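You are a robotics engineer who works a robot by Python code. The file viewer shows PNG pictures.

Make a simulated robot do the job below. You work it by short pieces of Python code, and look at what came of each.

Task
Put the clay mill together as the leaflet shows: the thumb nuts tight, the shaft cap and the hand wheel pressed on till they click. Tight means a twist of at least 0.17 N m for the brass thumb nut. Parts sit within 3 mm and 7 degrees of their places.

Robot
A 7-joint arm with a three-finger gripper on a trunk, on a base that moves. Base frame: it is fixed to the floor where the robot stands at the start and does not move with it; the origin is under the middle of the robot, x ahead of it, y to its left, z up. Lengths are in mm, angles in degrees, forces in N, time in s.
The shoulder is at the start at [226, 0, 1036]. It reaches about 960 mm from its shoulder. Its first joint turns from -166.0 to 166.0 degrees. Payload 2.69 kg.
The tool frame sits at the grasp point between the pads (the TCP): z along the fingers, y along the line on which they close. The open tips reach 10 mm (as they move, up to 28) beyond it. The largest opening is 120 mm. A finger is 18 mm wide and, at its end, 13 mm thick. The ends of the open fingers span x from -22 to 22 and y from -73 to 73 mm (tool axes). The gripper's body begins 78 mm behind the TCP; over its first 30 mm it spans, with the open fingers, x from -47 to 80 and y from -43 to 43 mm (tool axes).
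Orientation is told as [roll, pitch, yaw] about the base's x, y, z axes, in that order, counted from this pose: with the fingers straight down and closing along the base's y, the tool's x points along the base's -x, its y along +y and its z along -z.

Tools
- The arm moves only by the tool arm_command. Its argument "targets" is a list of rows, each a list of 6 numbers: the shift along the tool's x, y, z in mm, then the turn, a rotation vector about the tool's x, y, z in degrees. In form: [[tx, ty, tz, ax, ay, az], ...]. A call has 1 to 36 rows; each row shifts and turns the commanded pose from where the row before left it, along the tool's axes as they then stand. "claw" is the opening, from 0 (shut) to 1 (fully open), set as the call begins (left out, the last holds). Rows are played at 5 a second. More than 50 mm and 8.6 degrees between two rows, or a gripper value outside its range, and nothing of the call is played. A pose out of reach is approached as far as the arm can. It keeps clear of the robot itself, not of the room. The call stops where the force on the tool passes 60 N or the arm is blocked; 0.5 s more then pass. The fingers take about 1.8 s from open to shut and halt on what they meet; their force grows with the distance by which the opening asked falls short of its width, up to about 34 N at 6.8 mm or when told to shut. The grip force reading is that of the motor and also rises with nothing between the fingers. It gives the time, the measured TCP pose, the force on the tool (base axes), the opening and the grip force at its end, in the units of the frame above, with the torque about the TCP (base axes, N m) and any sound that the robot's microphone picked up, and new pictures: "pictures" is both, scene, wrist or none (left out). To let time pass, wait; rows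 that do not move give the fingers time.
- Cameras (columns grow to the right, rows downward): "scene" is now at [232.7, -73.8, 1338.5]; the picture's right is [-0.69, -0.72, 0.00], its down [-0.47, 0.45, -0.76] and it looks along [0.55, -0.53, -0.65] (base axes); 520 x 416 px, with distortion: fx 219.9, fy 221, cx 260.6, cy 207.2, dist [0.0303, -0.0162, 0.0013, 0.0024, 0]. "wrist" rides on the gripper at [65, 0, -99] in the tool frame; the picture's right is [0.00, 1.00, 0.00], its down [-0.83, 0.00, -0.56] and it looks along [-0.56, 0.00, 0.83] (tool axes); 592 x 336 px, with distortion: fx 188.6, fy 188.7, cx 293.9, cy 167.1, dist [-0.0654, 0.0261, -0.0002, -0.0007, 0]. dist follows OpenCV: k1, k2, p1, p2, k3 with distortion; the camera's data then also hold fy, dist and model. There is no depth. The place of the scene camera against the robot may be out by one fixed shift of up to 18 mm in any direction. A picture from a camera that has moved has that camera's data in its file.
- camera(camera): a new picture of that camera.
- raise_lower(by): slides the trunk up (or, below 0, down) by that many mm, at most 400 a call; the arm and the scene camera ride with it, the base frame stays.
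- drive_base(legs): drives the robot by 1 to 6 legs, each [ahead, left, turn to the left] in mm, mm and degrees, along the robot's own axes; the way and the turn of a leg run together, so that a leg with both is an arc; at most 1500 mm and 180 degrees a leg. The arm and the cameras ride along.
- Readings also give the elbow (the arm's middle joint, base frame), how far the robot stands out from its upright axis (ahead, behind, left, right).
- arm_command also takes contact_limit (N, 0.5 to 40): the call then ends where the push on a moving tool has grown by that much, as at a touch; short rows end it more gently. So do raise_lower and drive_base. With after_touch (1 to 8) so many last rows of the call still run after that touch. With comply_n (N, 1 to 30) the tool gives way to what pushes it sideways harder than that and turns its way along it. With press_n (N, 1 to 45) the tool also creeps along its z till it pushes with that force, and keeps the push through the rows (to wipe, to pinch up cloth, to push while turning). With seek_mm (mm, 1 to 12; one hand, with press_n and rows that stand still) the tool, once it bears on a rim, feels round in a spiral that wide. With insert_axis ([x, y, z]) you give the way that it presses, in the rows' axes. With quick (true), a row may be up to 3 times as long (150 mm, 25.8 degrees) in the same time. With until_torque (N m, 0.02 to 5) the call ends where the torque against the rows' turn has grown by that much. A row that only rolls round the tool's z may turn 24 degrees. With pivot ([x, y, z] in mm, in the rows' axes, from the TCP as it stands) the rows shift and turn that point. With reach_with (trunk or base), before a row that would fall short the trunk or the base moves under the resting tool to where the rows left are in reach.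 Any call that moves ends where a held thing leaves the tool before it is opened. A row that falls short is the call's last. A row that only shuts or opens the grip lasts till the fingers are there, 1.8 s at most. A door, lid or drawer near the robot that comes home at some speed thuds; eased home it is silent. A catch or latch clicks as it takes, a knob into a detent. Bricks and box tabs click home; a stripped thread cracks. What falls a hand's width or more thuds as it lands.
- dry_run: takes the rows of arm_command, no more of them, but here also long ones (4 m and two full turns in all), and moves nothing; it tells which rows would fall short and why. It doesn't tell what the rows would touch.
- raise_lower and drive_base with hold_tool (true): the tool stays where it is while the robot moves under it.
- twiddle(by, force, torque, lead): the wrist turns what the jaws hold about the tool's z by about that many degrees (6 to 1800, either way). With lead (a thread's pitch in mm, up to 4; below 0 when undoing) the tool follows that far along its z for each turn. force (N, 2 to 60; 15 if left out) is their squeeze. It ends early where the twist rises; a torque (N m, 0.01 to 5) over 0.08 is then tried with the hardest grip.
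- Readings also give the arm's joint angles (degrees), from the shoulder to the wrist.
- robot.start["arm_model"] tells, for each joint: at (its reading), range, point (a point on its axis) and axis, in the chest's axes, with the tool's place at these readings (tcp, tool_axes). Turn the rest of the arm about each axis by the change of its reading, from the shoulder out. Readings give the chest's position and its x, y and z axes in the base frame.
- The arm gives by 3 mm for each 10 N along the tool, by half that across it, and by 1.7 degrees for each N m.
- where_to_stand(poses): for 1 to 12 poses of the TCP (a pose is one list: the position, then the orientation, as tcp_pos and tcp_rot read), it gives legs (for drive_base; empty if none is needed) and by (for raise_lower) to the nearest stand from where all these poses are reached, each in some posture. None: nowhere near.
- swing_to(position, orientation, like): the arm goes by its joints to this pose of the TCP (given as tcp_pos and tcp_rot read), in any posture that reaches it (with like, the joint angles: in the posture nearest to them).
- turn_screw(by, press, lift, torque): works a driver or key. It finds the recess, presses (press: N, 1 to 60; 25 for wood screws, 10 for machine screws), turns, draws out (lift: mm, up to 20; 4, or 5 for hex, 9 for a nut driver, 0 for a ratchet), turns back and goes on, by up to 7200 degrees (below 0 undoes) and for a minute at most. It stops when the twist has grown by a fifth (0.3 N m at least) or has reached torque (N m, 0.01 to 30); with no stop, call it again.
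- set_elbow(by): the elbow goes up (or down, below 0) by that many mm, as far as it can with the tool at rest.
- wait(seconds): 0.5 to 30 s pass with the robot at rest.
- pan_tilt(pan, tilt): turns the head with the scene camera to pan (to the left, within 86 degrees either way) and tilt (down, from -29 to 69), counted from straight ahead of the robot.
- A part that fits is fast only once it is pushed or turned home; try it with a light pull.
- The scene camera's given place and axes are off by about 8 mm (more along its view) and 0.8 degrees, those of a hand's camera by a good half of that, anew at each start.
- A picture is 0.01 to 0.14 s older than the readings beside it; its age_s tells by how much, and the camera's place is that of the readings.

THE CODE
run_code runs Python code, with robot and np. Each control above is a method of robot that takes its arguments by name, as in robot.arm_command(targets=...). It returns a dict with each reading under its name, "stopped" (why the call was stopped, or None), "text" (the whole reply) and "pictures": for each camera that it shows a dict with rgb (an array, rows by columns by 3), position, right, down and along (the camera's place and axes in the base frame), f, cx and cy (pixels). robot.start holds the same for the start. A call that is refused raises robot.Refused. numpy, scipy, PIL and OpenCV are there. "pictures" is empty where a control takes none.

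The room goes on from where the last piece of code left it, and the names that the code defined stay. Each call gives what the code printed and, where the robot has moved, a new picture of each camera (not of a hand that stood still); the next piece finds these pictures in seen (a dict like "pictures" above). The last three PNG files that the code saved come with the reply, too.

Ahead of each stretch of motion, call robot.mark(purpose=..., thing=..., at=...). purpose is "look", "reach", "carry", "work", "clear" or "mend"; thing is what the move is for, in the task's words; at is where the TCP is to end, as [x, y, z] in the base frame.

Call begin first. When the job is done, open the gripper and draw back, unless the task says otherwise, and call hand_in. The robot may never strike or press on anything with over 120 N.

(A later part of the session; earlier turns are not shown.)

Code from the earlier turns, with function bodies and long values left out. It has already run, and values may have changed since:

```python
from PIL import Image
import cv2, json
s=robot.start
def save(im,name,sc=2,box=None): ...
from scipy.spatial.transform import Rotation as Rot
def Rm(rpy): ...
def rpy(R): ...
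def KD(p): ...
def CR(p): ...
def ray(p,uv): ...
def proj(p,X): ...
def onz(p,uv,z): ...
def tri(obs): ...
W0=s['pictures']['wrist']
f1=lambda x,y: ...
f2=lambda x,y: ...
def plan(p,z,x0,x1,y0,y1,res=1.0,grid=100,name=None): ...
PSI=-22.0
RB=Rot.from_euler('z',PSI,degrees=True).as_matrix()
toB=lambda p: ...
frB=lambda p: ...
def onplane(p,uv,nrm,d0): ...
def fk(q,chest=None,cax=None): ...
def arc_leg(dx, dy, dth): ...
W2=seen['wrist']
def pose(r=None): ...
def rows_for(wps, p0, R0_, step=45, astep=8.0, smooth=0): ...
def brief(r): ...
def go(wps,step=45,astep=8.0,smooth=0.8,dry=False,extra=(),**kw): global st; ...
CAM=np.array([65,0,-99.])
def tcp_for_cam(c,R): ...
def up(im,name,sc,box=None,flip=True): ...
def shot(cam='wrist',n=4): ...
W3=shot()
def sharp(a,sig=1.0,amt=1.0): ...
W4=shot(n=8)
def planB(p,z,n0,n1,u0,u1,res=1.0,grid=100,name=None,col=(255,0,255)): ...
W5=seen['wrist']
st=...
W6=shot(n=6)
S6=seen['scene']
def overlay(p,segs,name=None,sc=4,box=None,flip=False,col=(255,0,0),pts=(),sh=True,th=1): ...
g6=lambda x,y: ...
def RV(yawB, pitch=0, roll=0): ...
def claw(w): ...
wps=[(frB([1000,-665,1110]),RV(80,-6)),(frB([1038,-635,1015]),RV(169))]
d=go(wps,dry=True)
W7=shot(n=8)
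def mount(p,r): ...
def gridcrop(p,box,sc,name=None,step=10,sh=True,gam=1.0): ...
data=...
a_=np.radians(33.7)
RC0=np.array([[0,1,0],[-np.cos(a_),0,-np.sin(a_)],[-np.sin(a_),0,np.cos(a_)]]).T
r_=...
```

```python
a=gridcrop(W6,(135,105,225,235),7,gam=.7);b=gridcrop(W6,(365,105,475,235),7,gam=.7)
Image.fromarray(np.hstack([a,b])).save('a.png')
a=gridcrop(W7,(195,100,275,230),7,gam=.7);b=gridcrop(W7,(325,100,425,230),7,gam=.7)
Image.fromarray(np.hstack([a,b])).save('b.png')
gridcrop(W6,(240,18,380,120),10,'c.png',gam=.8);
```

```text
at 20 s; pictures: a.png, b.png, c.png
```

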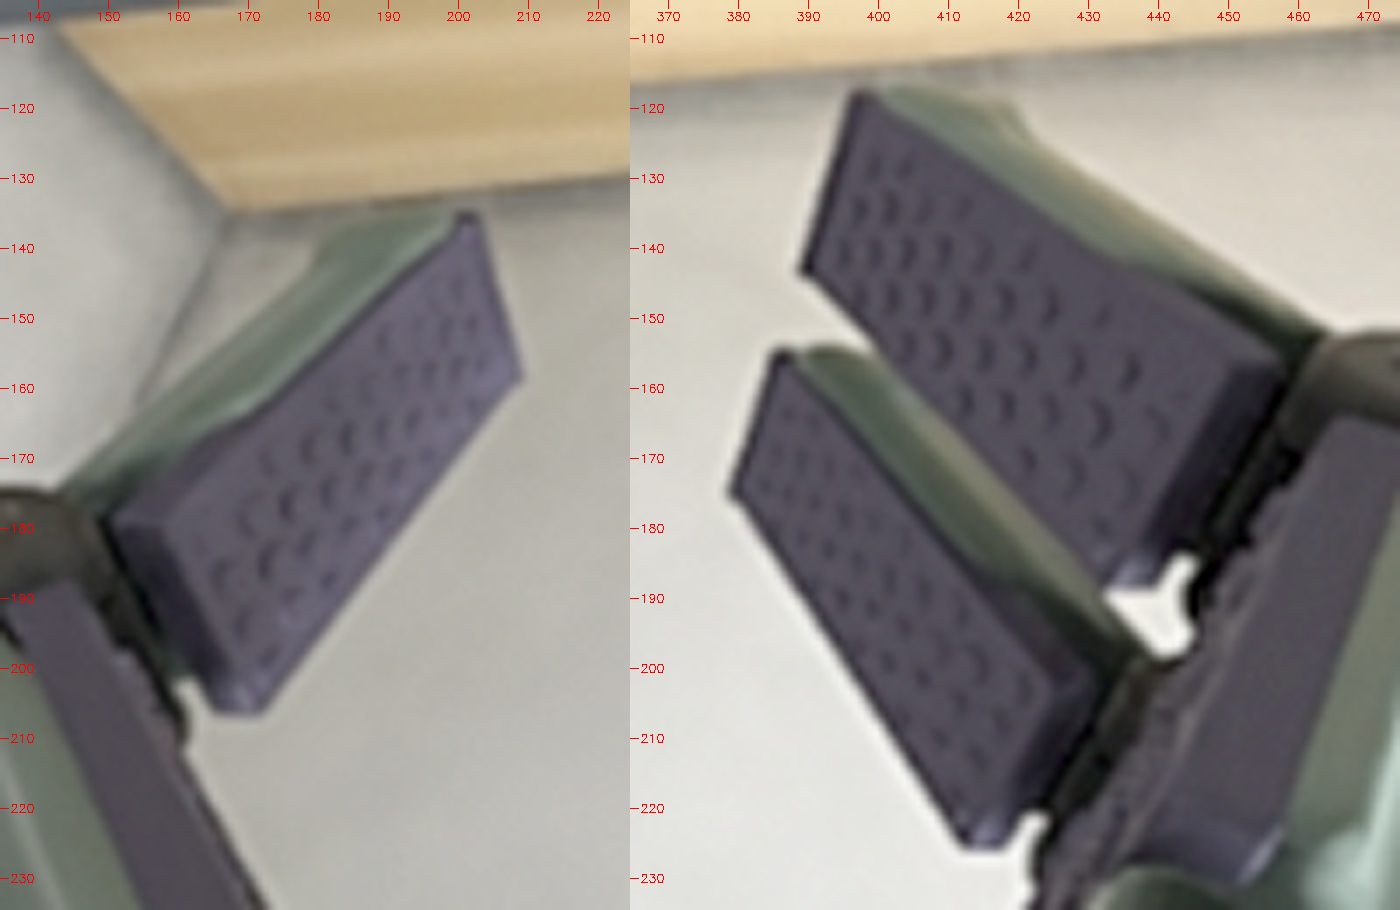

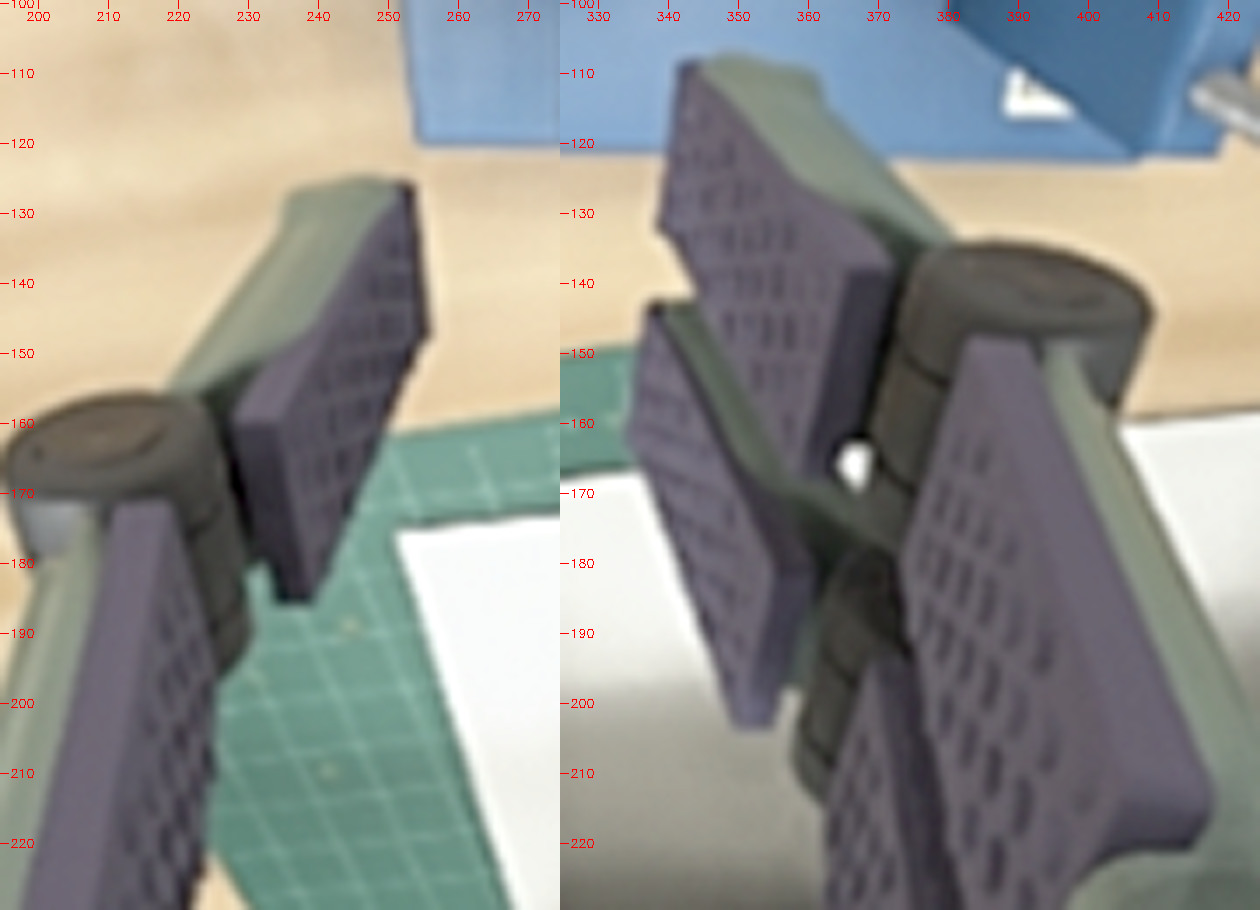

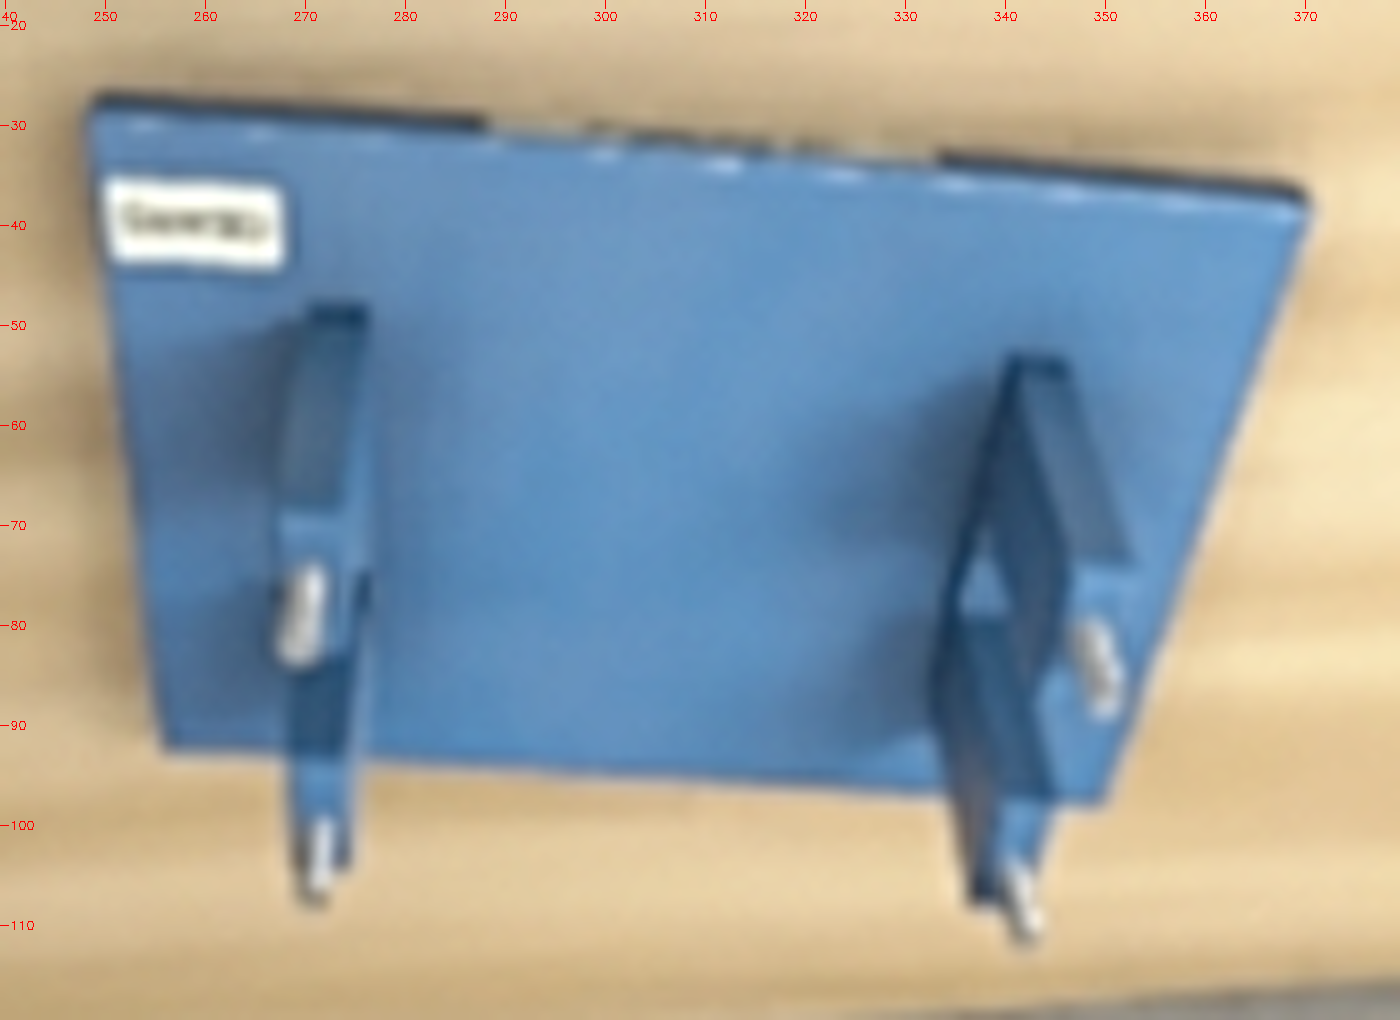

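```python
from scipy.optimize import least_squares
def px(box,sc,off=0): return lambda x,y:(box[0]+(x-off+.5)/sc-.5,box[1]+(y+.5)/sc-.5)
SH=np.array([-0.25,-2.05,-1.45]);RERR=Rot.from_rotvec([0,0,0.3],degrees=True).as_matrix()
RC1=Rot.from_rotvec([0,-0.14,0],degrees=True).as_matrix()@RC0
def tool_of(p):
    R=RERR.T@CR(p)@RC1.T;return p['position']-SH-R@CAM,R
def cam_from(t,R,m,p=None):
    p=dict(p or W0);Rc=R@Rot.from_rotvec(m[3:6],degrees=True).as_matrix()@RC1
    p.update(position=t+R@(CAM+m[:3]),right=Rc[:,0],down=Rc[:,1],along=Rc[:,2]);return p
def fix(p,m=None):
    if p.get('fixed'): p=p['raw']
    t,R=tool_of(p);q=cam_from(t,R,MOUNT if m is None else m,p);q.update(fixed=True,raw=p,t=t,R=R);return q
A=px((235,0),9);B_=px((370,0),9);C=px((240,18),10)
obs7=[('-a0,hb,zp',A(71,39)),('-a0,-hb,zp',A(176,1086)),('-D-t,wo,zt',A(336,299)),('-D+t,wo,zt',A(462,300)),('-D-t,wi,zt',A(350,612)),('-D+t,wi,zt',A(466,614)),('-D-t,-wi,zt',A(360,846)),('-D+t,-wi,zt',A(468,846)),('-D,ws,zs',A(386,451)),('-D,-ws,zs',A(401,1054)),
('a1,hb,zp',B_(709,61)),('D+t,wo,zt',B_(734,335)),('D-t,wo,zt',B_(617,335)),('D+t,wi,zt',B_(613,650)),('D-t,wi,zt',B_(503,648)),('D+t,-wi,zt',B_(528,875)),('D-t,-wi,zt',B_(425,875)),('D+t,-wo,zt',B_(441,1104)),('D-t,-wo,zt',B_(347,1104)),('D,ws,zs',B_(797,481)),('D,-ws,zs',B_(545,1078)),('D-t,wo,zp',B_(225,353)),('D-t,-wo,zp',B_(93,920)),('D-t,wi,zb',B_(205,578)),('D-t,-wi,zb',B_(170,757)),('D+t,-wi,zb',B_(250,755))]
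obs6=[('a1,-hb,zp',C(88,112)),('a1,hb,zp',C(161,752)),('-a0,hb,zp',C(1108,806)),('-a0,-hb,zp',C(1314,206)),('a1,-hb,z0',C(95,92)),('-a0,-hb,z0',C(1304,185)),('D+t,-wo,zp',C(306,303)),('D-t,-wo,zp',C(370,304)),('-D+t,-wo,zp',C(1006,352)),('-D-t,-wo,zp',C(1066,355)),('D+t,-wo,zt',C(278,512)),('D-t,-wo,zt',C(342,513)),('-D+t,-wo,zt',C(1070,565)),('-D-t,-wo,zt',C(1138,568)),('D,-ws,zs',C(297,648)),('-D,-ws,zs',C(1103,700)),('D,ws,zs',C(312,893)),('-D,ws,zs',C(1025,928))]
L1=px((135,105),7);R1=px((365,105),7,630);L2=px((195,100),7);R2=px((325,100),7,560)
obsF=[('hw,-60,e1',L1(480,213)),('-hw,-60,e1',L1(525,378)),('-hw,-60,e1-pl',L1(262,712)),('hw,-60,e1-pl',L1(165,520)),('13+hw,60,e1',R1(852,92)),('13-hw,60,e1',R1(799,272)),('13+hw,60,e1-pl',R1(1235,362)),('13-hw,60,e1-pl',R1(1112,588)),('-13+hw,60,e1',R1(773,352)),('-13-hw,60,e1',R1(727,493)),('-13-hw,60,e1-pl',R1(962,848)),('-13+hw,60,e1-pl',R1(1065,680)),
('hw,-30,e2',L2(414,183)),('-hw,-30,e2',L2(431,336)),('-hw,-30,e2-pl',L2(310,603)),('hw,-30,e2-pl',L2(280,418)),('13+hw,30,e2',R2(680,62)),('13-hw,30,e2',R2(655,226)),('13+hw,30,e2-pl',R2(848,268)),('-13+hw,30,e2',R2(645,304)),('-13-hw,30,e2',R2(625,438)),('-13-hw,30,e2-pl',R2(738,730)),('-13+hw,30,e2-pl',R2(778,565))]
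G=dict(D=63,t=5,wi=11,wo=35,ws=23,zp=867,zt=947,zs=965,zb=875,a0=100,a1=108,hb=61,z0=857,hw=8.7,e1=10,e2=24,pl=35,mn=1048,mu=-690,ma=-101,m0=0,m1=0,m2=0,m3=0,m4=0,m5=0)
def Mf(mn,mu,ma):
    R=RB@Rot.from_euler('z',ma,degrees=True).as_matrix();o=frB([mn,mu,0])
    return lambda X:np.array(X,float)@R.T+o
keys=list(G)
def res(x):
    g=dict(zip(keys,x));m=np.array([g[f'm{i}'] for i in range(6)]);M=Mf(g['mn'],g['mu'],g['ma']);out=[]
    for p,ob in ((W7,obs7),(W6,obs6)):
        out.append((proj(fix(p,m),M([eval(e,{},g) for e,_ in ob]))-np.array([u for _,u in ob])).ravel())
    out.append((proj(cam_from(np.zeros(3),np.eye(3),m),[eval(e,{},g) for e,_ in obsF])-np.array([u for _,u in obsF])).ravel())
    out.append(m/np.array([3,3,3,.5,.5,.5])*.4);out.append([(g['e1']-10)/.7*.4])
    return np.concatenate(out)
sol=least_squares(res,[G[k] for k in keys],loss='soft_l1',f_scale=.6)
sd=np.sqrt(np.diag(np.linalg.inv(sol.jac.T@sol.jac)))*.4
G=dict(zip(keys,sol.x));print({k:(round(v,2),round(e,2)) for (k,v),e in zip(G.items(),sd)});print(np.sqrt(np.mean(sol.fun**2)));print(sol.fun.round(1))
MOUNT=np.array([G[f'm{i}'] for i in range(6)])
```

```text
{'D': (np.float64(65.44), np.float64(0.23)), 't': (np.float64(5.42), np.float64(0.09)), 'wi': (np.float64(10.52), np.float64(0.12)), 'wo': (np.float64(35.2), np.float64(0.16)), 'ws': (np.float64(24.59), np.float64(0.19)), 'zp': (np.float64(863.16), np.float64(1.05)), 'zt': (np.float64(938.56), np.float64(0.78)), 'zs': (np.float64(959.81), np.float64(0.78)), 'zb': (np.float64(874.88), np.float64(1.31)), 'a0': (np.float64(108.21), np.float64(0.51)), 'a1': (np.float64(108.37), np.float64(0.5)), 'hb': (np.float64(63.72), np.float64(0.34)), 'z0': (np.float64(854.29), np.float64(1.64)), 'hw': (np.float64(8.37), np.float64(0.08)), 'e1': (np.float64(9.99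), np.float64(0.67)), 'e2': (np.float64(26.26), np.float64(0.73)), 'pl': (np.float64(46.38), np.float64(0.28)), 'mn': (np.float64(1058.79), np.float64(0.12)), 'mu': (np.float64(-690.85), np.float64(0.18)), 'ma': (np.float64(-100.72), np.float64(0.12)), 'm0': (np.float64(-8.17), np.float64(0.16)), 'm1': (np.float64(-2.77), np.float64(0.26)), 'm2': (np.float64(-0.0), np.float64(0.7)), 'm3': (np.float64(-0.02), np.float64(0.06)), 'm4': (np.float64(0.27), np.float64(0.08)), 'm5': (np.float64(-0.78), np.float64(0.11))}
0.6633518817948512
[-0.5 -0.1 -0.   0.7  0.1  0.1  0.   0.1 -0.   0.1 -0.   0.  -0.  -0.1  0.  -0.  -0.1 -0.5  0.4 -0.2  0.   0.5  0.1  0.  -0.4 -0.1  0.1 -0.2  0.1
 -0.3  0.1 -0.1  0.2 -0.4  0.2  0.1  0.1 -0.2 -0.3  0.4  0.5 -0.2 -0.1  0.2 -0.5  0.1  0.6  0.5 -0.4  0.  -0.5  0.5 -0.   0.2  0.1  0.3 -0.5  0.3
 -0.2 -0.   0.   0.2 -0.3  0.   0.5 -0.2 -0.   0.   0.1 -0.3 -0.2 -0.1 -0.4 -0.2 -0.1  0.1  0.2 -0.3 -0.2 -0.1  0.3 -0.2  0.4 -0.4 -0.   0.4  0.3
  0.9 -1.1 -0.5 -1.4 -1.2  0.   0.7  0.4  0.2  1.1 -0.6  0.8 -1.2 -0.5 -0.3 -0.5 -0.1  0.6 -0.2  0.7 -0.2 -0.2  1.1 -2.1  1.9  0.2 -0.5 -0.  -0.9
  3.1  0.6  2.6  0.6  0.6 -0.5  0.7 -0.5 -1.5 -0.7  0.4  0.1  0.3  0.2 -1.9  0.7 -2.1  1.7 -1.1 -0.4 -0.  -0.   0.2 -0.6 -0. ]
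at 20 s; pictures: none, as the robot has not moved
```

```python
LOG=[]
def cur():
    p=robot.camera(camera='wrist')['pictures']['wrist'];return tool_of(p)
def go(wps,step=45,astep=8.0,smooth=0.8,dry=False,extra=(),start=None,quiet=False,**kw):
    global st,TP
    p,R=start or cur()
    rows=rows_for(wps,p,R,step,astep,smooth)+[list(e) for e in extra]
    if dry:
        d=robot.dry_run(targets=rows);print(len(rows),'rows',d['text']);return 'every row is in reach' in d['text']
    while rows:
        r=robot.arm_command(targets=rows[:36],**kw);rows=rows[36:];st=r
        if r['stopped']: break
    TP=cur();LOG.append((wps[-1],TP,r))
    if not quiet:
        brief(r)
        print('   camTCP B',toB(TP[0]),'err',toB(TP[0]-wps[-1][0]),'rot err',Rot.from_matrix(TP[1]@wps[-1][1].T).as_rotvec(degrees=True))
    return r
def look(n=4): return fix(shot(n=n))
MP=[G['mn'],G['mu'],G['ma']];M=Mf(*MP)
pg=M([-G['D'],-23,921]);Rg=RV(MP[2]+270);print(toB(pg))
robot.mark(purpose="reach",thing="mill base",at=list(pg))
r=go([(pg+[0,0,70],Rg),(pg,Rg)],step=25,claw=claw(40),contact_limit=8)
W8=look()
def boxsegs(x0,x1,y0,y1,z0,z1):
    return [np.array([[x0,y0,z],[x1,y0,z],[x1,y1,z],[x0,y1,z],[x0,y0,z]]) for z in (z0,z1)]+[np.array([[x,y,z0],[x,y,z1]]) for x in (x0,x1) for y in (y0,y1)]
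def dens(sg,k=4):
    sg=np.array(sg,float);return np.vstack([np.linspace(sg[i],sg[i+1],k,endpoint=False) for i in range(len(sg)-1)]+[sg[-1:]])
def circ(c,rad,ax=2,n=25):
    t=np.linspace(0,2*np.pi,n);o=np.zeros((n,3));i,j=[k for k in range(3) if k!=ax];o[:,i]=rad*np.cos(t);o[:,j]=rad*np.sin(t);return o+np.array(c,float)
def millsegs():
    g=G;sg=boxsegs(-g['a0'],g['a1'],-g['hb'],g['hb'],g['zp'],g['zp'])[:1]
    for sa in (-1,1):
        for sb in (-1,1):
            sg+=boxsegs(sa*g['D']-g['t'],sa*g['D']+g['t'],sb*g['wi'],sb*g['wo'],g['zb'],g['zt'])
            sg+=[circ([sa*g['D'],sb*g['ws'],z],3) for z in (g['zt'],g['zs'])]
    return [M(dens(x)) for x in sg]
overlay(W8,millsegs(),'a.png',4,(200,0,520,270));
```

```text
[1048.37 -622.27  921.  ]
t 24.0 B [1047.95 -622.89  919.1 ] rot [0.0, 0.1, 147.0] F [-0.5, -0.8, -0.2] T [0.01, 0.02, 0.02] w 40.2 g 0.1 stop None
   q [-18.7, 108.1, 92.4, 84.3, 71.7, 89.5, -54.8] elbowB [ 869.85 -307.54 1147.6 ] chestz 1036.4 {"joints allow a turn about the tool's z of": [230.0, -120.0]}
   camTCP B [1048.98 -620.99  919.84] err [ 0.61  1.28 -1.16] rot err [ 0.03 -0.03 -0.25]
at 24 s; pictures: scene, wrist, a.png
```

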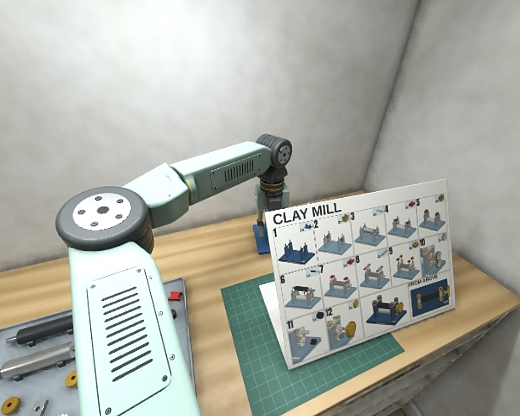

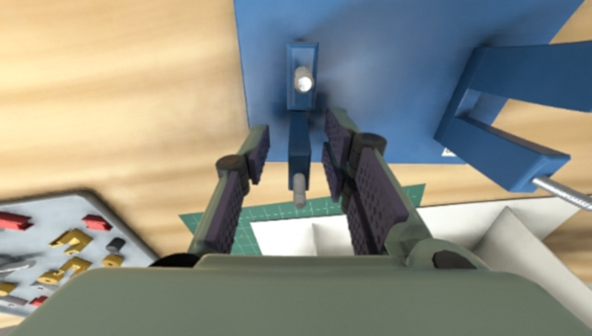

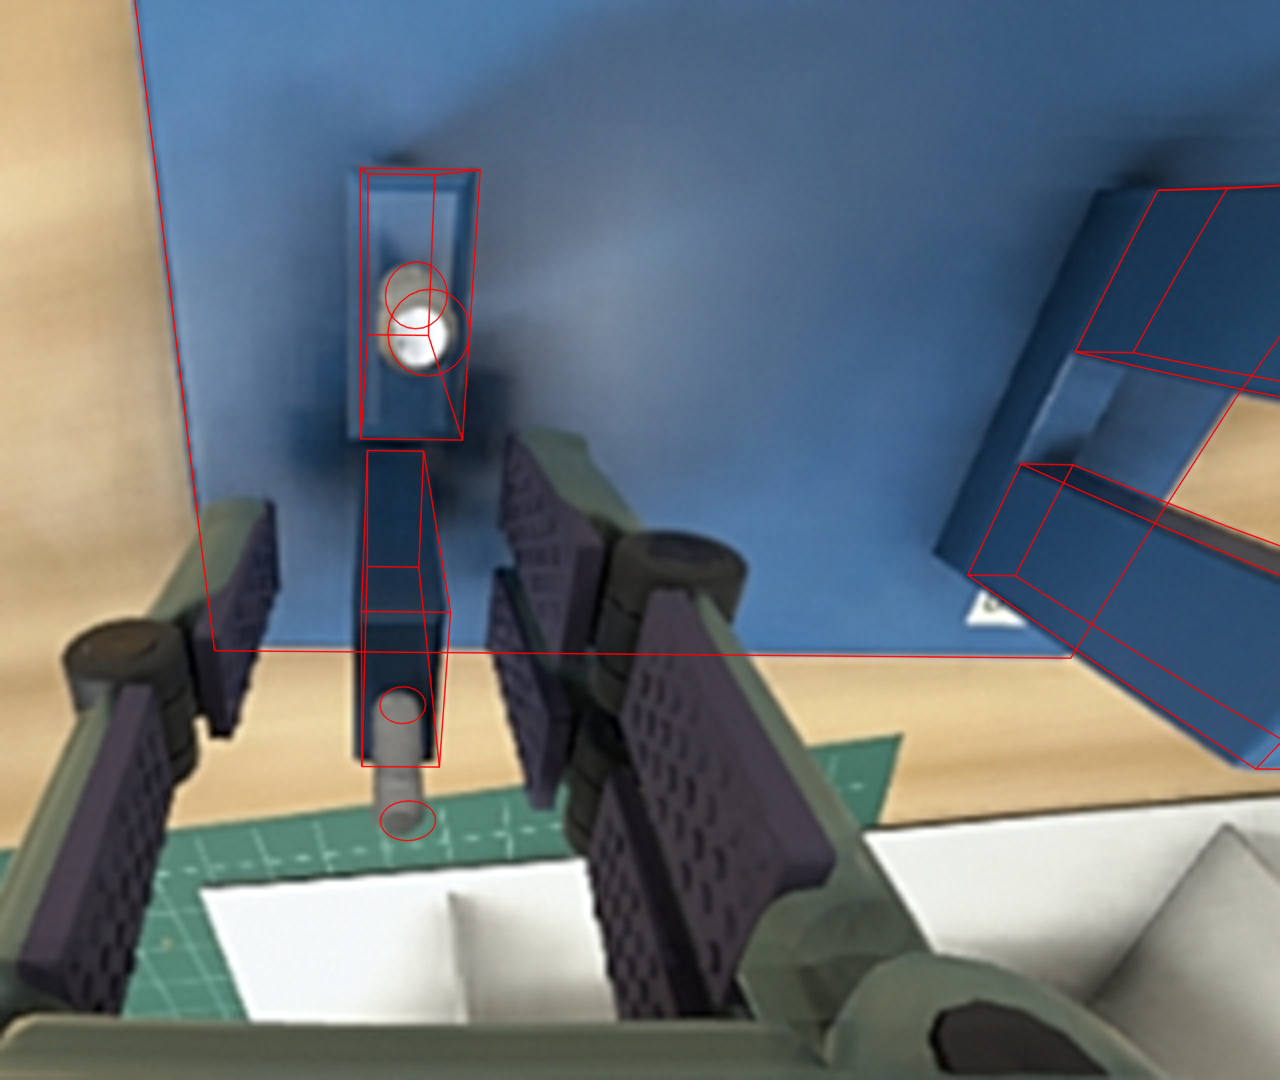

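```python
Z6=[0,0,0,0,0,0]
def cmd(rows,**kw):
    global st
    st=robot.arm_command(targets=[[float(v) for v in x] for x in rows],**kw);brief(st);return st
robot.mark(purpose="carry",thing="mill base",at=list(frB([1108,-440,925])))
r=cmd([Z6],claw=0)
W9=look()
r=cmd([[0,0,-3,0,0,0],[0,0,-3,0,0,0],Z6,Z6],contact_limit=22)
print(r['text'])
W10=look()
a=overlay(W9,millsegs(),None,2.5,(200,0,520,270));b=overlay(W10,millsegs(),None,2.5,(200,0,520,270))
Image.fromarray(np.hstack([a,b])).save('a.png')
```

```text
t 24.9 B [1048.02 -623.61  918.7 ] rot [0.1, 0.1, 146.9] F [-1.5, -0.3, 0.0] T [-0.06, 0.03, -0.02] w 11.8 g 29.2 stop None
   q [-18.6, 108.1, 92.4, 84.3, 71.7, 89.4, -54.8] elbowB [ 869.85 -307.54 1147.6 ] chestz 1036.4 {'mean force': [-0.41, -0.45, 0.12], "joints allow a turn about the tool's z of": [230.0, -120.0]}
t 25.9 B [1048.02 -623.61  918.7 ] rot [0.1, 0.1, 146.9] F [-0.3, -5.7, -14.0] T [-0.17, -0.06, -0.07] w 11.8 g 33.8 stop None
   q [-18.8, 108.2, 92.3, 84.5, 71.6, 89.4, -54.8] elbowB [ 867.78 -304.82 1150.8 ] chestz 1036.0 {'mean force': [-1.54, -4.17, -12.66], "joints allow a turn about the tool's z of": [230.0, -120.0]}
time_s: 25.9
tcp_pos: [738.1, -970.8, 918.7]
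tcp_rot: [0.1, 0.1, 146.9]
contact_force: [-0.3, -5.7, -14.0]
mean force: [-1.54, -4.17, -12.66]
wrist_torque: [-0.17, -0.06, -0.07]
width: 11.8
grip_force: 33.8
joint angles: [-18.8, 108.2, 92.3, 84.5, 71.6, 89.4, -54.8]
elbow: [690.4, -607.7, 1150.8]
joints allow a turn about the tool's z of: [230.0, -120.0]
trunk travel left (down, up): [-613.0, 0.0]
robot x, y, heading: [144.6, -464.1, -22.3]
stands out: [831.0, 306.0, 306.0, 306.0]
chest position: [259.8, -514.5, 1036.0]
chest axes: [[0.9231, -0.3845, -0.0012], [0.3845, 0.9231, 0.0007], [0.0009, -0.0011, 1.0]]
head pan, tilt: [-20.1, 35.0]
at 26 s; pictures: scene, wrist, a.png
```

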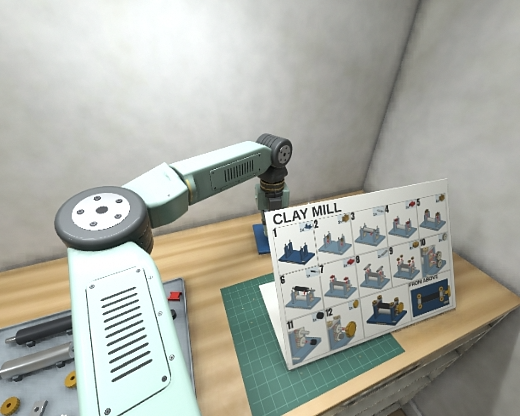

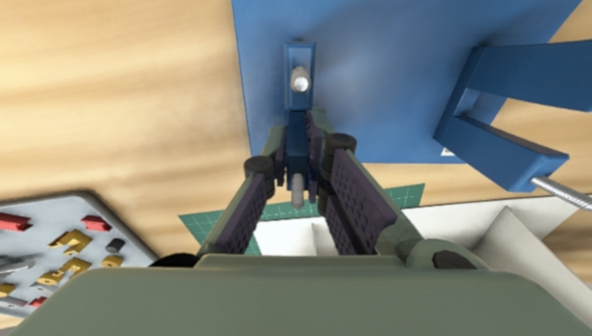

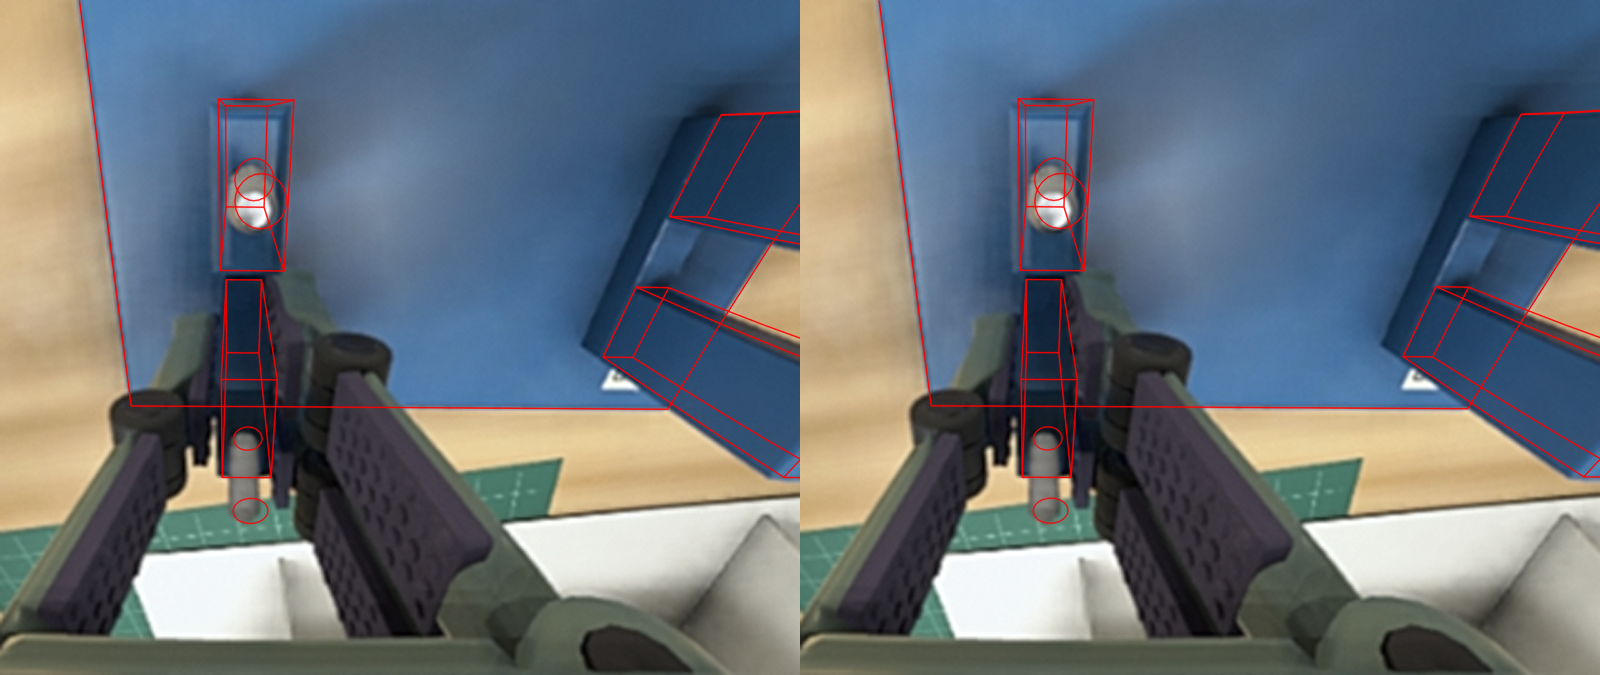

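```python
r=cmd([[0,-2,0,0,0,0],[0,-2,0,0,0,0],[0,-1.5,0,0,0,0],Z6,Z6],contact_limit=24)
W11=look()
a=overlay(W10,millsegs(),None,2.5,(200,0,520,270));b=overlay(W11,millsegs(),None,2.5,(200,0,520,270))
Image.fromarray(np.hstack([a,b])).save('a.png')
print(toB(W10['t']),toB(W11['t']))
```

```text
t 27.1 B [1048.81 -621.03  919.2 ] rot [0.6, 0.0, 146.9] F [-4.7, -9.5, -14.4] T [-0.25, 0.06, -0.21] w 11.8 g 34.1 stop None
   q [-19.3, 108.1, 92.1, 84.7, 71.4, 89.1, -54.5] elbowB [ 870.15 -304.83 1146.7 ] chestz 1036.1 {'mean force': [-4.49, -9.36, -13.58], "joints allow a turn about the tool's z of": [230.0, -120.0]}
[1048.07 -621.75  919.6 ] [1048.52 -621.24  920.94]
at 27 s; pictures: scene, wrist, a.png
```

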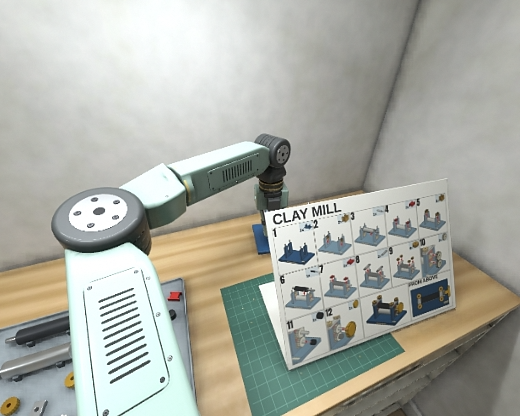

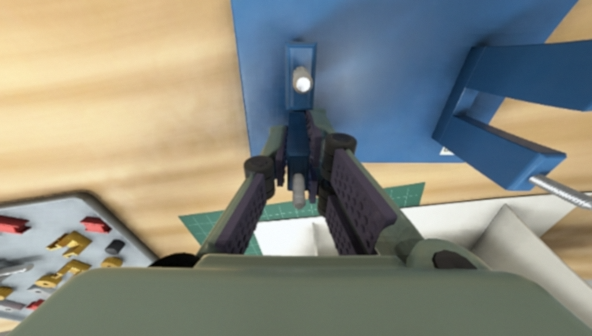

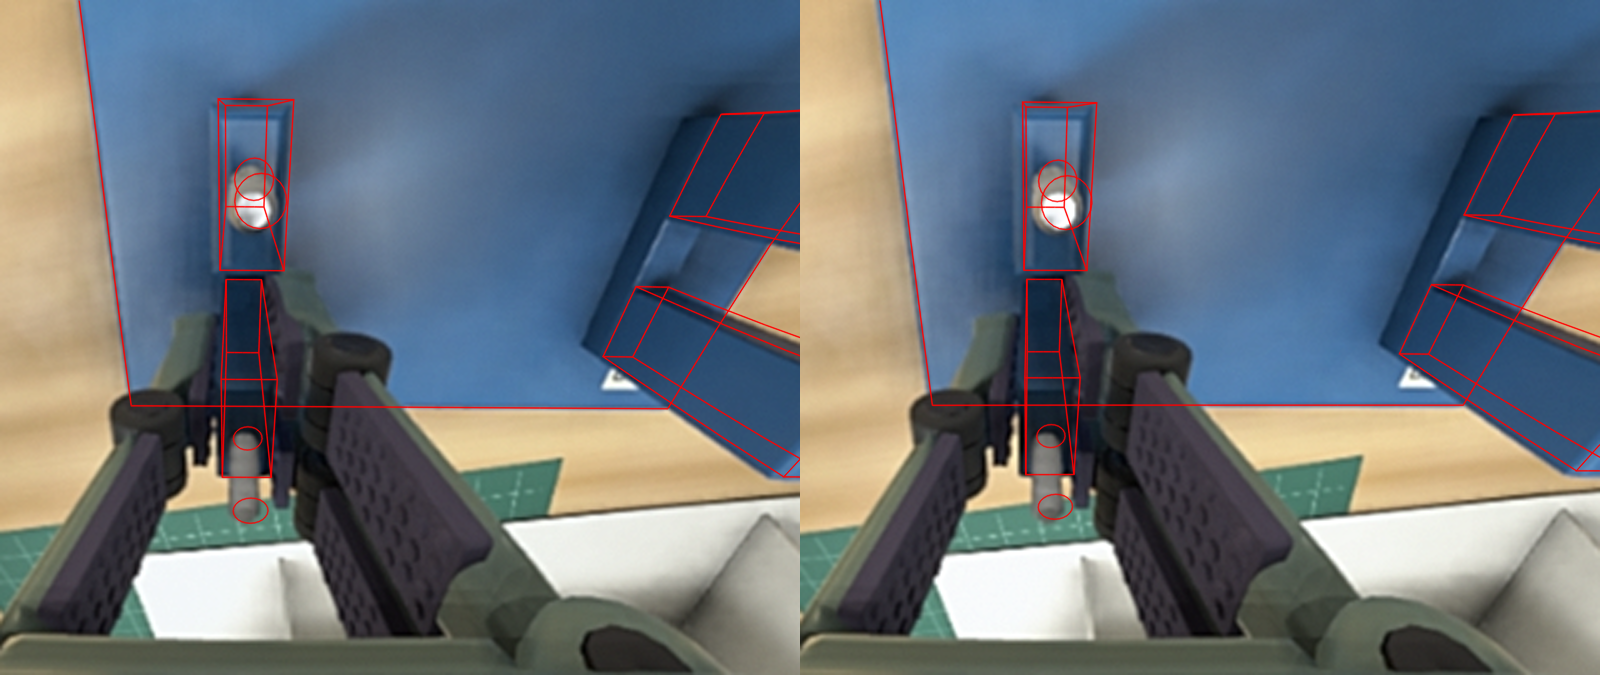

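```python
r=cmd([[0,-3,-.6,0,0,0]]*3+[Z6,Z6],contact_limit=14)
W12=look()
a=overlay(W10,millsegs(),None,2.5,(200,0,520,270));b=overlay(W12,millsegs(),None,2.5,(200,0,520,270))
Image.fromarray(np.hstack([a,b])).save('a.png')
print(toB(W10['t']),toB(W12['t']))
S12=shot('scene')
save(np.hstack([S6['rgb'][190:270,230:300],S12['rgb'][190:270,230:300]]),'b.png',8)
```

```text
t 28.3 B [1050.97 -611.42  919.7 ] rot [0.6, -0.3, 146.6] F [-3.4, -7.3, -17.3] T [-0.13, 0.14, -0.36] w 11.8 g 33.7 stop None
   q [-20.5, 108.1, 91.9, 85.2, 71.3, 89.3, -53.5] elbowB [ 863.85 -296.7  1146.4 ] chestz 1036.1 {'mean force': [-3.89, -6.95, -17.01], "joints allow a turn about the tool's z of": [220.0, -120.0]}
[1048.07 -621.75  919.6 ] [1049.73 -611.96  920.17]
at 28 s; pictures: scene, wrist, a.png, b.png
```

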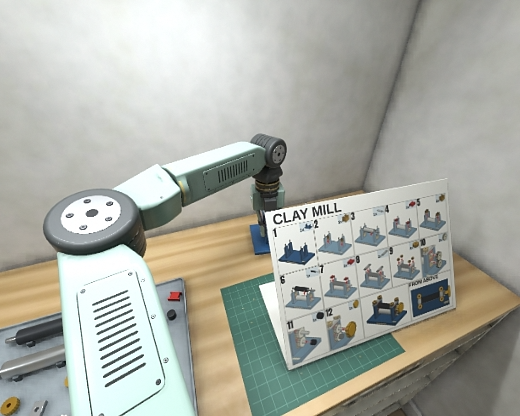

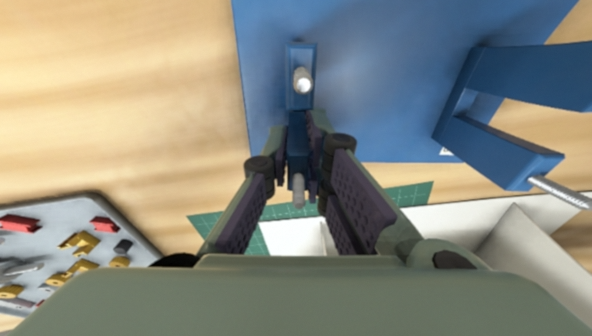

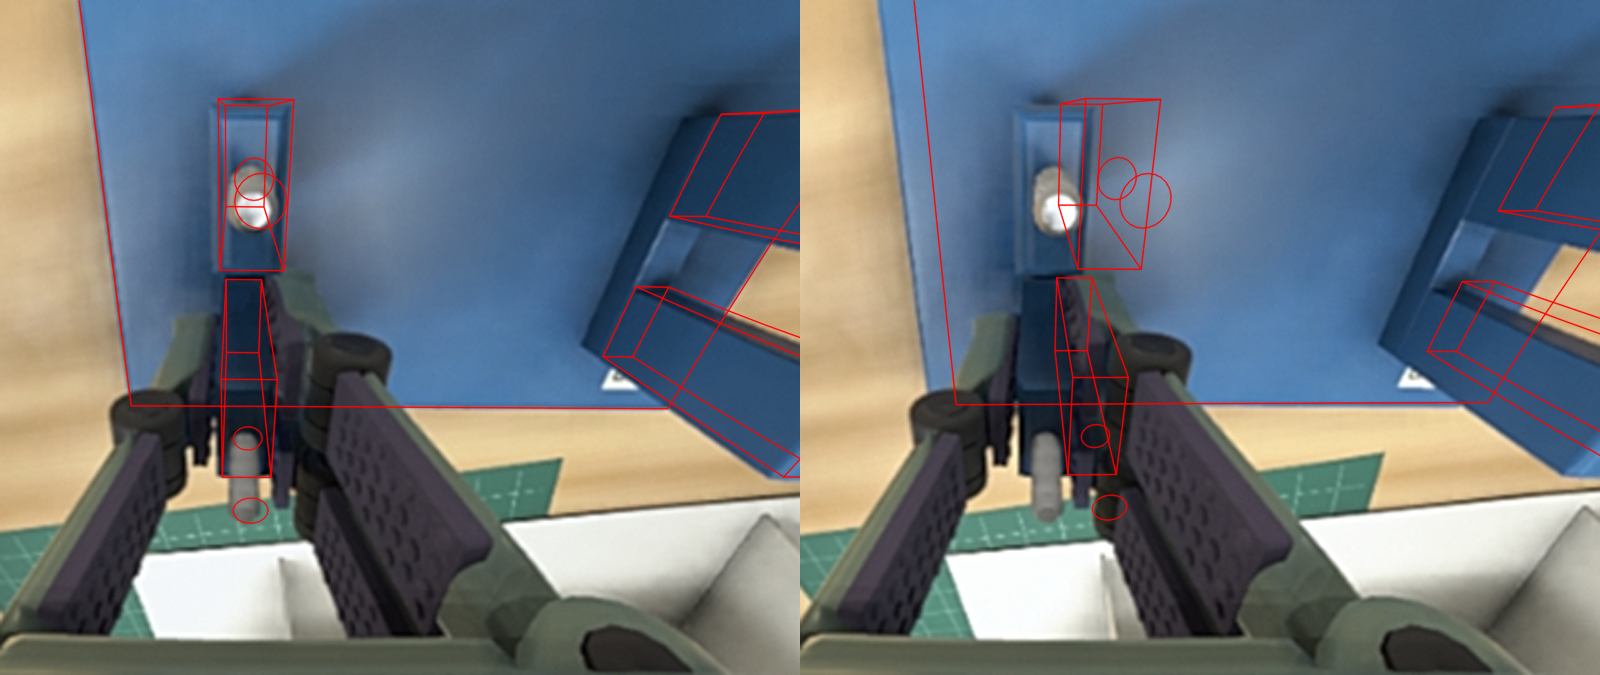

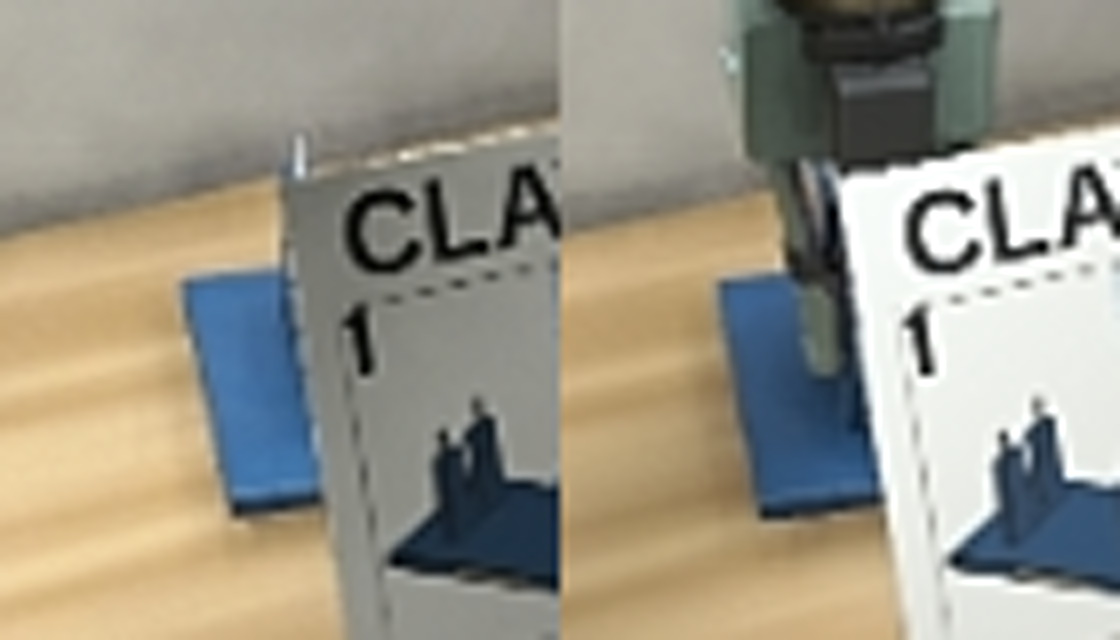

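```python
a=planB(fix(W6),854,860,1220,-850,-280,0.8,50);b=planB(fix(W7),854,860,1220,-850,-280,0.8,50);c=planB(W8,854,860,1220,-850,-280,0.8,50);d=planB(S12,854,860,1220,-850,-280,0.8,50)
Image.fromarray(np.vstack([np.hstack([a,b]),np.hstack([c,d])])).save('a.png')
```

```text
at 28 s; pictures: a.png
```

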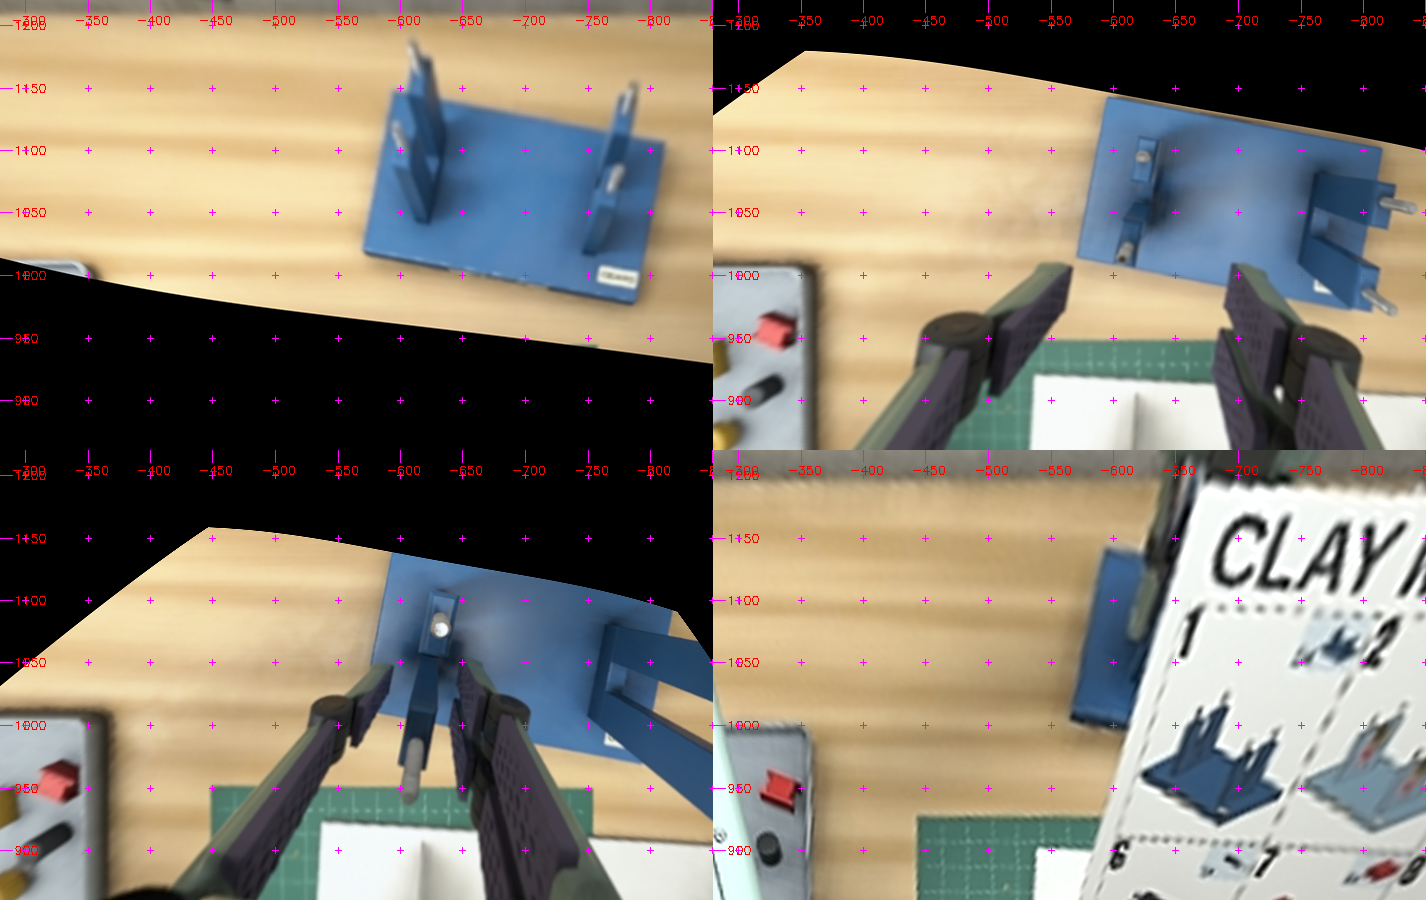

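```python
from scipy.optimize import minimize
from scipy.interpolate import CubicSpline
HB,HA=64,108.3
cor=np.array([[HA,HB],[HA,-HB],[-HA,-HB],[-HA,HB]]);hit=np.array([-65.4,-23])
def place(c,ang,X):
    t=np.radians(ang);R=np.array([[np.cos(t),-np.sin(t)],[np.sin(t),np.cos(t)]]);return c+X@R.T
c0=np.array([1058.8,-690.8])+np.array([1.8,9.6]);a0=-100.9
def clear(c,ang):
    P=place(c,ang,cor);out=[1213-P[:,0].max()]
    t=np.radians(ang);R=np.array([[np.cos(t),-np.sin(t)],[np.sin(t),np.cos(t)]])
    def sd(q):
        l=np.abs((np.array(q)-c)@R)-[HA,HB];return np.linalg.norm(np.maximum(l,0))+min(l.max(),0)
    def sdb(p,cn,cu,su):
        l=np.array([p[0]-cn,su*(p[1]-cu)]);return np.linalg.norm(np.maximum(l,0))+min(l.max(),0)
    out.append(min([sd((946,-447))]+[sdb(p,946,-447,1) for p in P]));out.append(min([sd((1013,-367))]+[sdb(p,1013,-367,-1) for p in P]))
    return np.array(out)
Nn=np.array([8.3,2.6,0.3,0.3])
def path(x,K=6,N=50):
    kn=np.vstack([[*c0,a0],x[:3*(K-1)].reshape(-1,3),[x[-2],x[-1],AEND]])
    return CubicSpline(np.linspace(0,1,K+1),kn)(np.linspace(0,1,N))
def evalp(Q):
    tq=[];F=[]
    for i in range(len(Q)-1):
        P0=place(Q[i,:2],Q[i,2],cor);P1=place(Q[i+1,:2],Q[i+1,2],cor);h=place(Q[i,:2],Q[i,2],hit)
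        v=P1-P0;f=-0.7*Nn[:,None]*v/np.sqrt((v**2).sum(1,keepdims=True)+0.15*(v**2).sum(1).mean()*.1)
        r_=(P0-h)/1000;tq.append((r_[:,0]*f[:,1]-r_[:,1]*f[:,0]).sum());F.append(f.sum(0))
    return np.array(tq),np.array(F),np.array([clear(q[:2],q[2]) for q in Q])
def cost(x):
    Q=path(x);tq,F,cl=evalp(Q);dq=np.diff(Q,axis=0)*[1,1,2]
    return ((tq/.5)**4).mean()*3+(np.maximum(6-cl,0)**2).sum()*.05+(dq**2).sum()*2e-4+((x[-2]-1066)/15)**2+((x[-1]+445)/8)**2
out={}
for AEND in (-180,-186):
    x0=np.array([[1075,-590,-100],[1080,-510,-110],[1080,-475,-130],[1082,-460,-150],[1078,-450,-168]]).ravel().tolist()+[1066,-445]
    so=minimize(cost,x0,method='L-BFGS-B',options=dict(maxiter=60))
    Q=path(so.x);tq,F,cl=evalp(Q);out[AEND]=Q
    print(AEND,so.fun);print(np.c_[Q[:-1],tq,cl[:-1]][::3],Q[-1])
```

```text
-180 17.746176614871832
[[1060.6  -681.2  -100.9     0.44   69.08   31.28  195.82]
 [1048.34 -640.39 -103.49    0.31   77.17   14.84  153.15]
 [1047.16 -603.49 -107.74    0.23   71.89    7.21  114.01]
 [1052.55 -572.5  -112.46    0.19   59.93    6.02   83.84]
 [1059.97 -549.41 -116.5     0.17   47.44    8.38   68.45]
 [1064.9  -536.2  -118.66    0.17   40.     10.8    64.53]
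 [1063.15 -534.29 -117.89    0.08   42.62    9.92   60.75]
 [1056.62 -534.78 -115.04    0.18   52.56    6.8    52.94]
 [1052.47 -519.85 -112.6    -0.02   59.83    5.77   35.82]
 [1056.76 -476.44 -113.15    0.09   54.81    9.33   19.27]
 [1067.01 -425.13 -119.47    0.66   36.98   12.01   11.62]
 [1077.27 -400.2  -134.39    1.41   14.23   16.98    5.15]
 [1083.14 -421.71 -158.24    0.93    5.55   28.45   12.82]
 [1084.74 -468.75 -184.12    0.28   15.64   26.13   30.14]
 [1082.99 -513.05 -203.84   -0.37    5.08   12.06   43.73]
 [1078.8  -526.37 -209.24    0.48    8.44    7.04   50.69]
 [1073.09 -480.45 -192.12    0.57   20.58    7.77   28.14]] [1071.01 -447.1  -180.  ]
-186 18.017490317702016
[[1060.6  -681.2  -100.9     0.37   69.08   31.28  195.82]
 [1047.47 -635.41 -102.91    0.24   78.95   14.88  148.54]
 [1045.49 -596.05 -106.49    0.17   75.4     7.38  107.05]
 [1050.34 -565.2  -110.68    0.13   64.54    6.22   75.92]
 [1057.68 -544.95 -114.52    0.12   52.14    8.5    61.48]
 [1063.17 -537.37 -117.08    0.21   43.55   10.89   61.74]
 [1062.78 -543.8  -117.45    0.04   43.51   10.06   66.79]
 [1057.85 -552.36 -115.98    0.29   50.18    6.88   69.31]
 [1054.39 -539.72 -114.07    0.     56.01    5.79   54.9 ]
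 [1057.53 -488.99 -113.57    0.09   53.5     9.56   25.6 ]
 [1065.6  -428.5  -119.19    0.72   38.71   10.92   11.92]
 [1074.17 -405.02 -136.74    1.36   16.1    13.82    5.61]
 [1079.89 -445.11 -167.96    0.62   13.85   23.04   26.34]
 [1082.56 -517.13 -202.68   -0.31    5.83   11.96   49.31]
 [1082.56 -578.99 -228.62   -0.02   10.83   16.95   99.67]
 [1080.26 -588.62 -233.5     0.2    16.87   18.39  110.72]
 [1076.03 -503.97 -205.02    0.88   11.76    4.83   33.16]] [1074.26 -447.52 -186.  ]
at 28 s; pictures: none, as the robot has not moved
```

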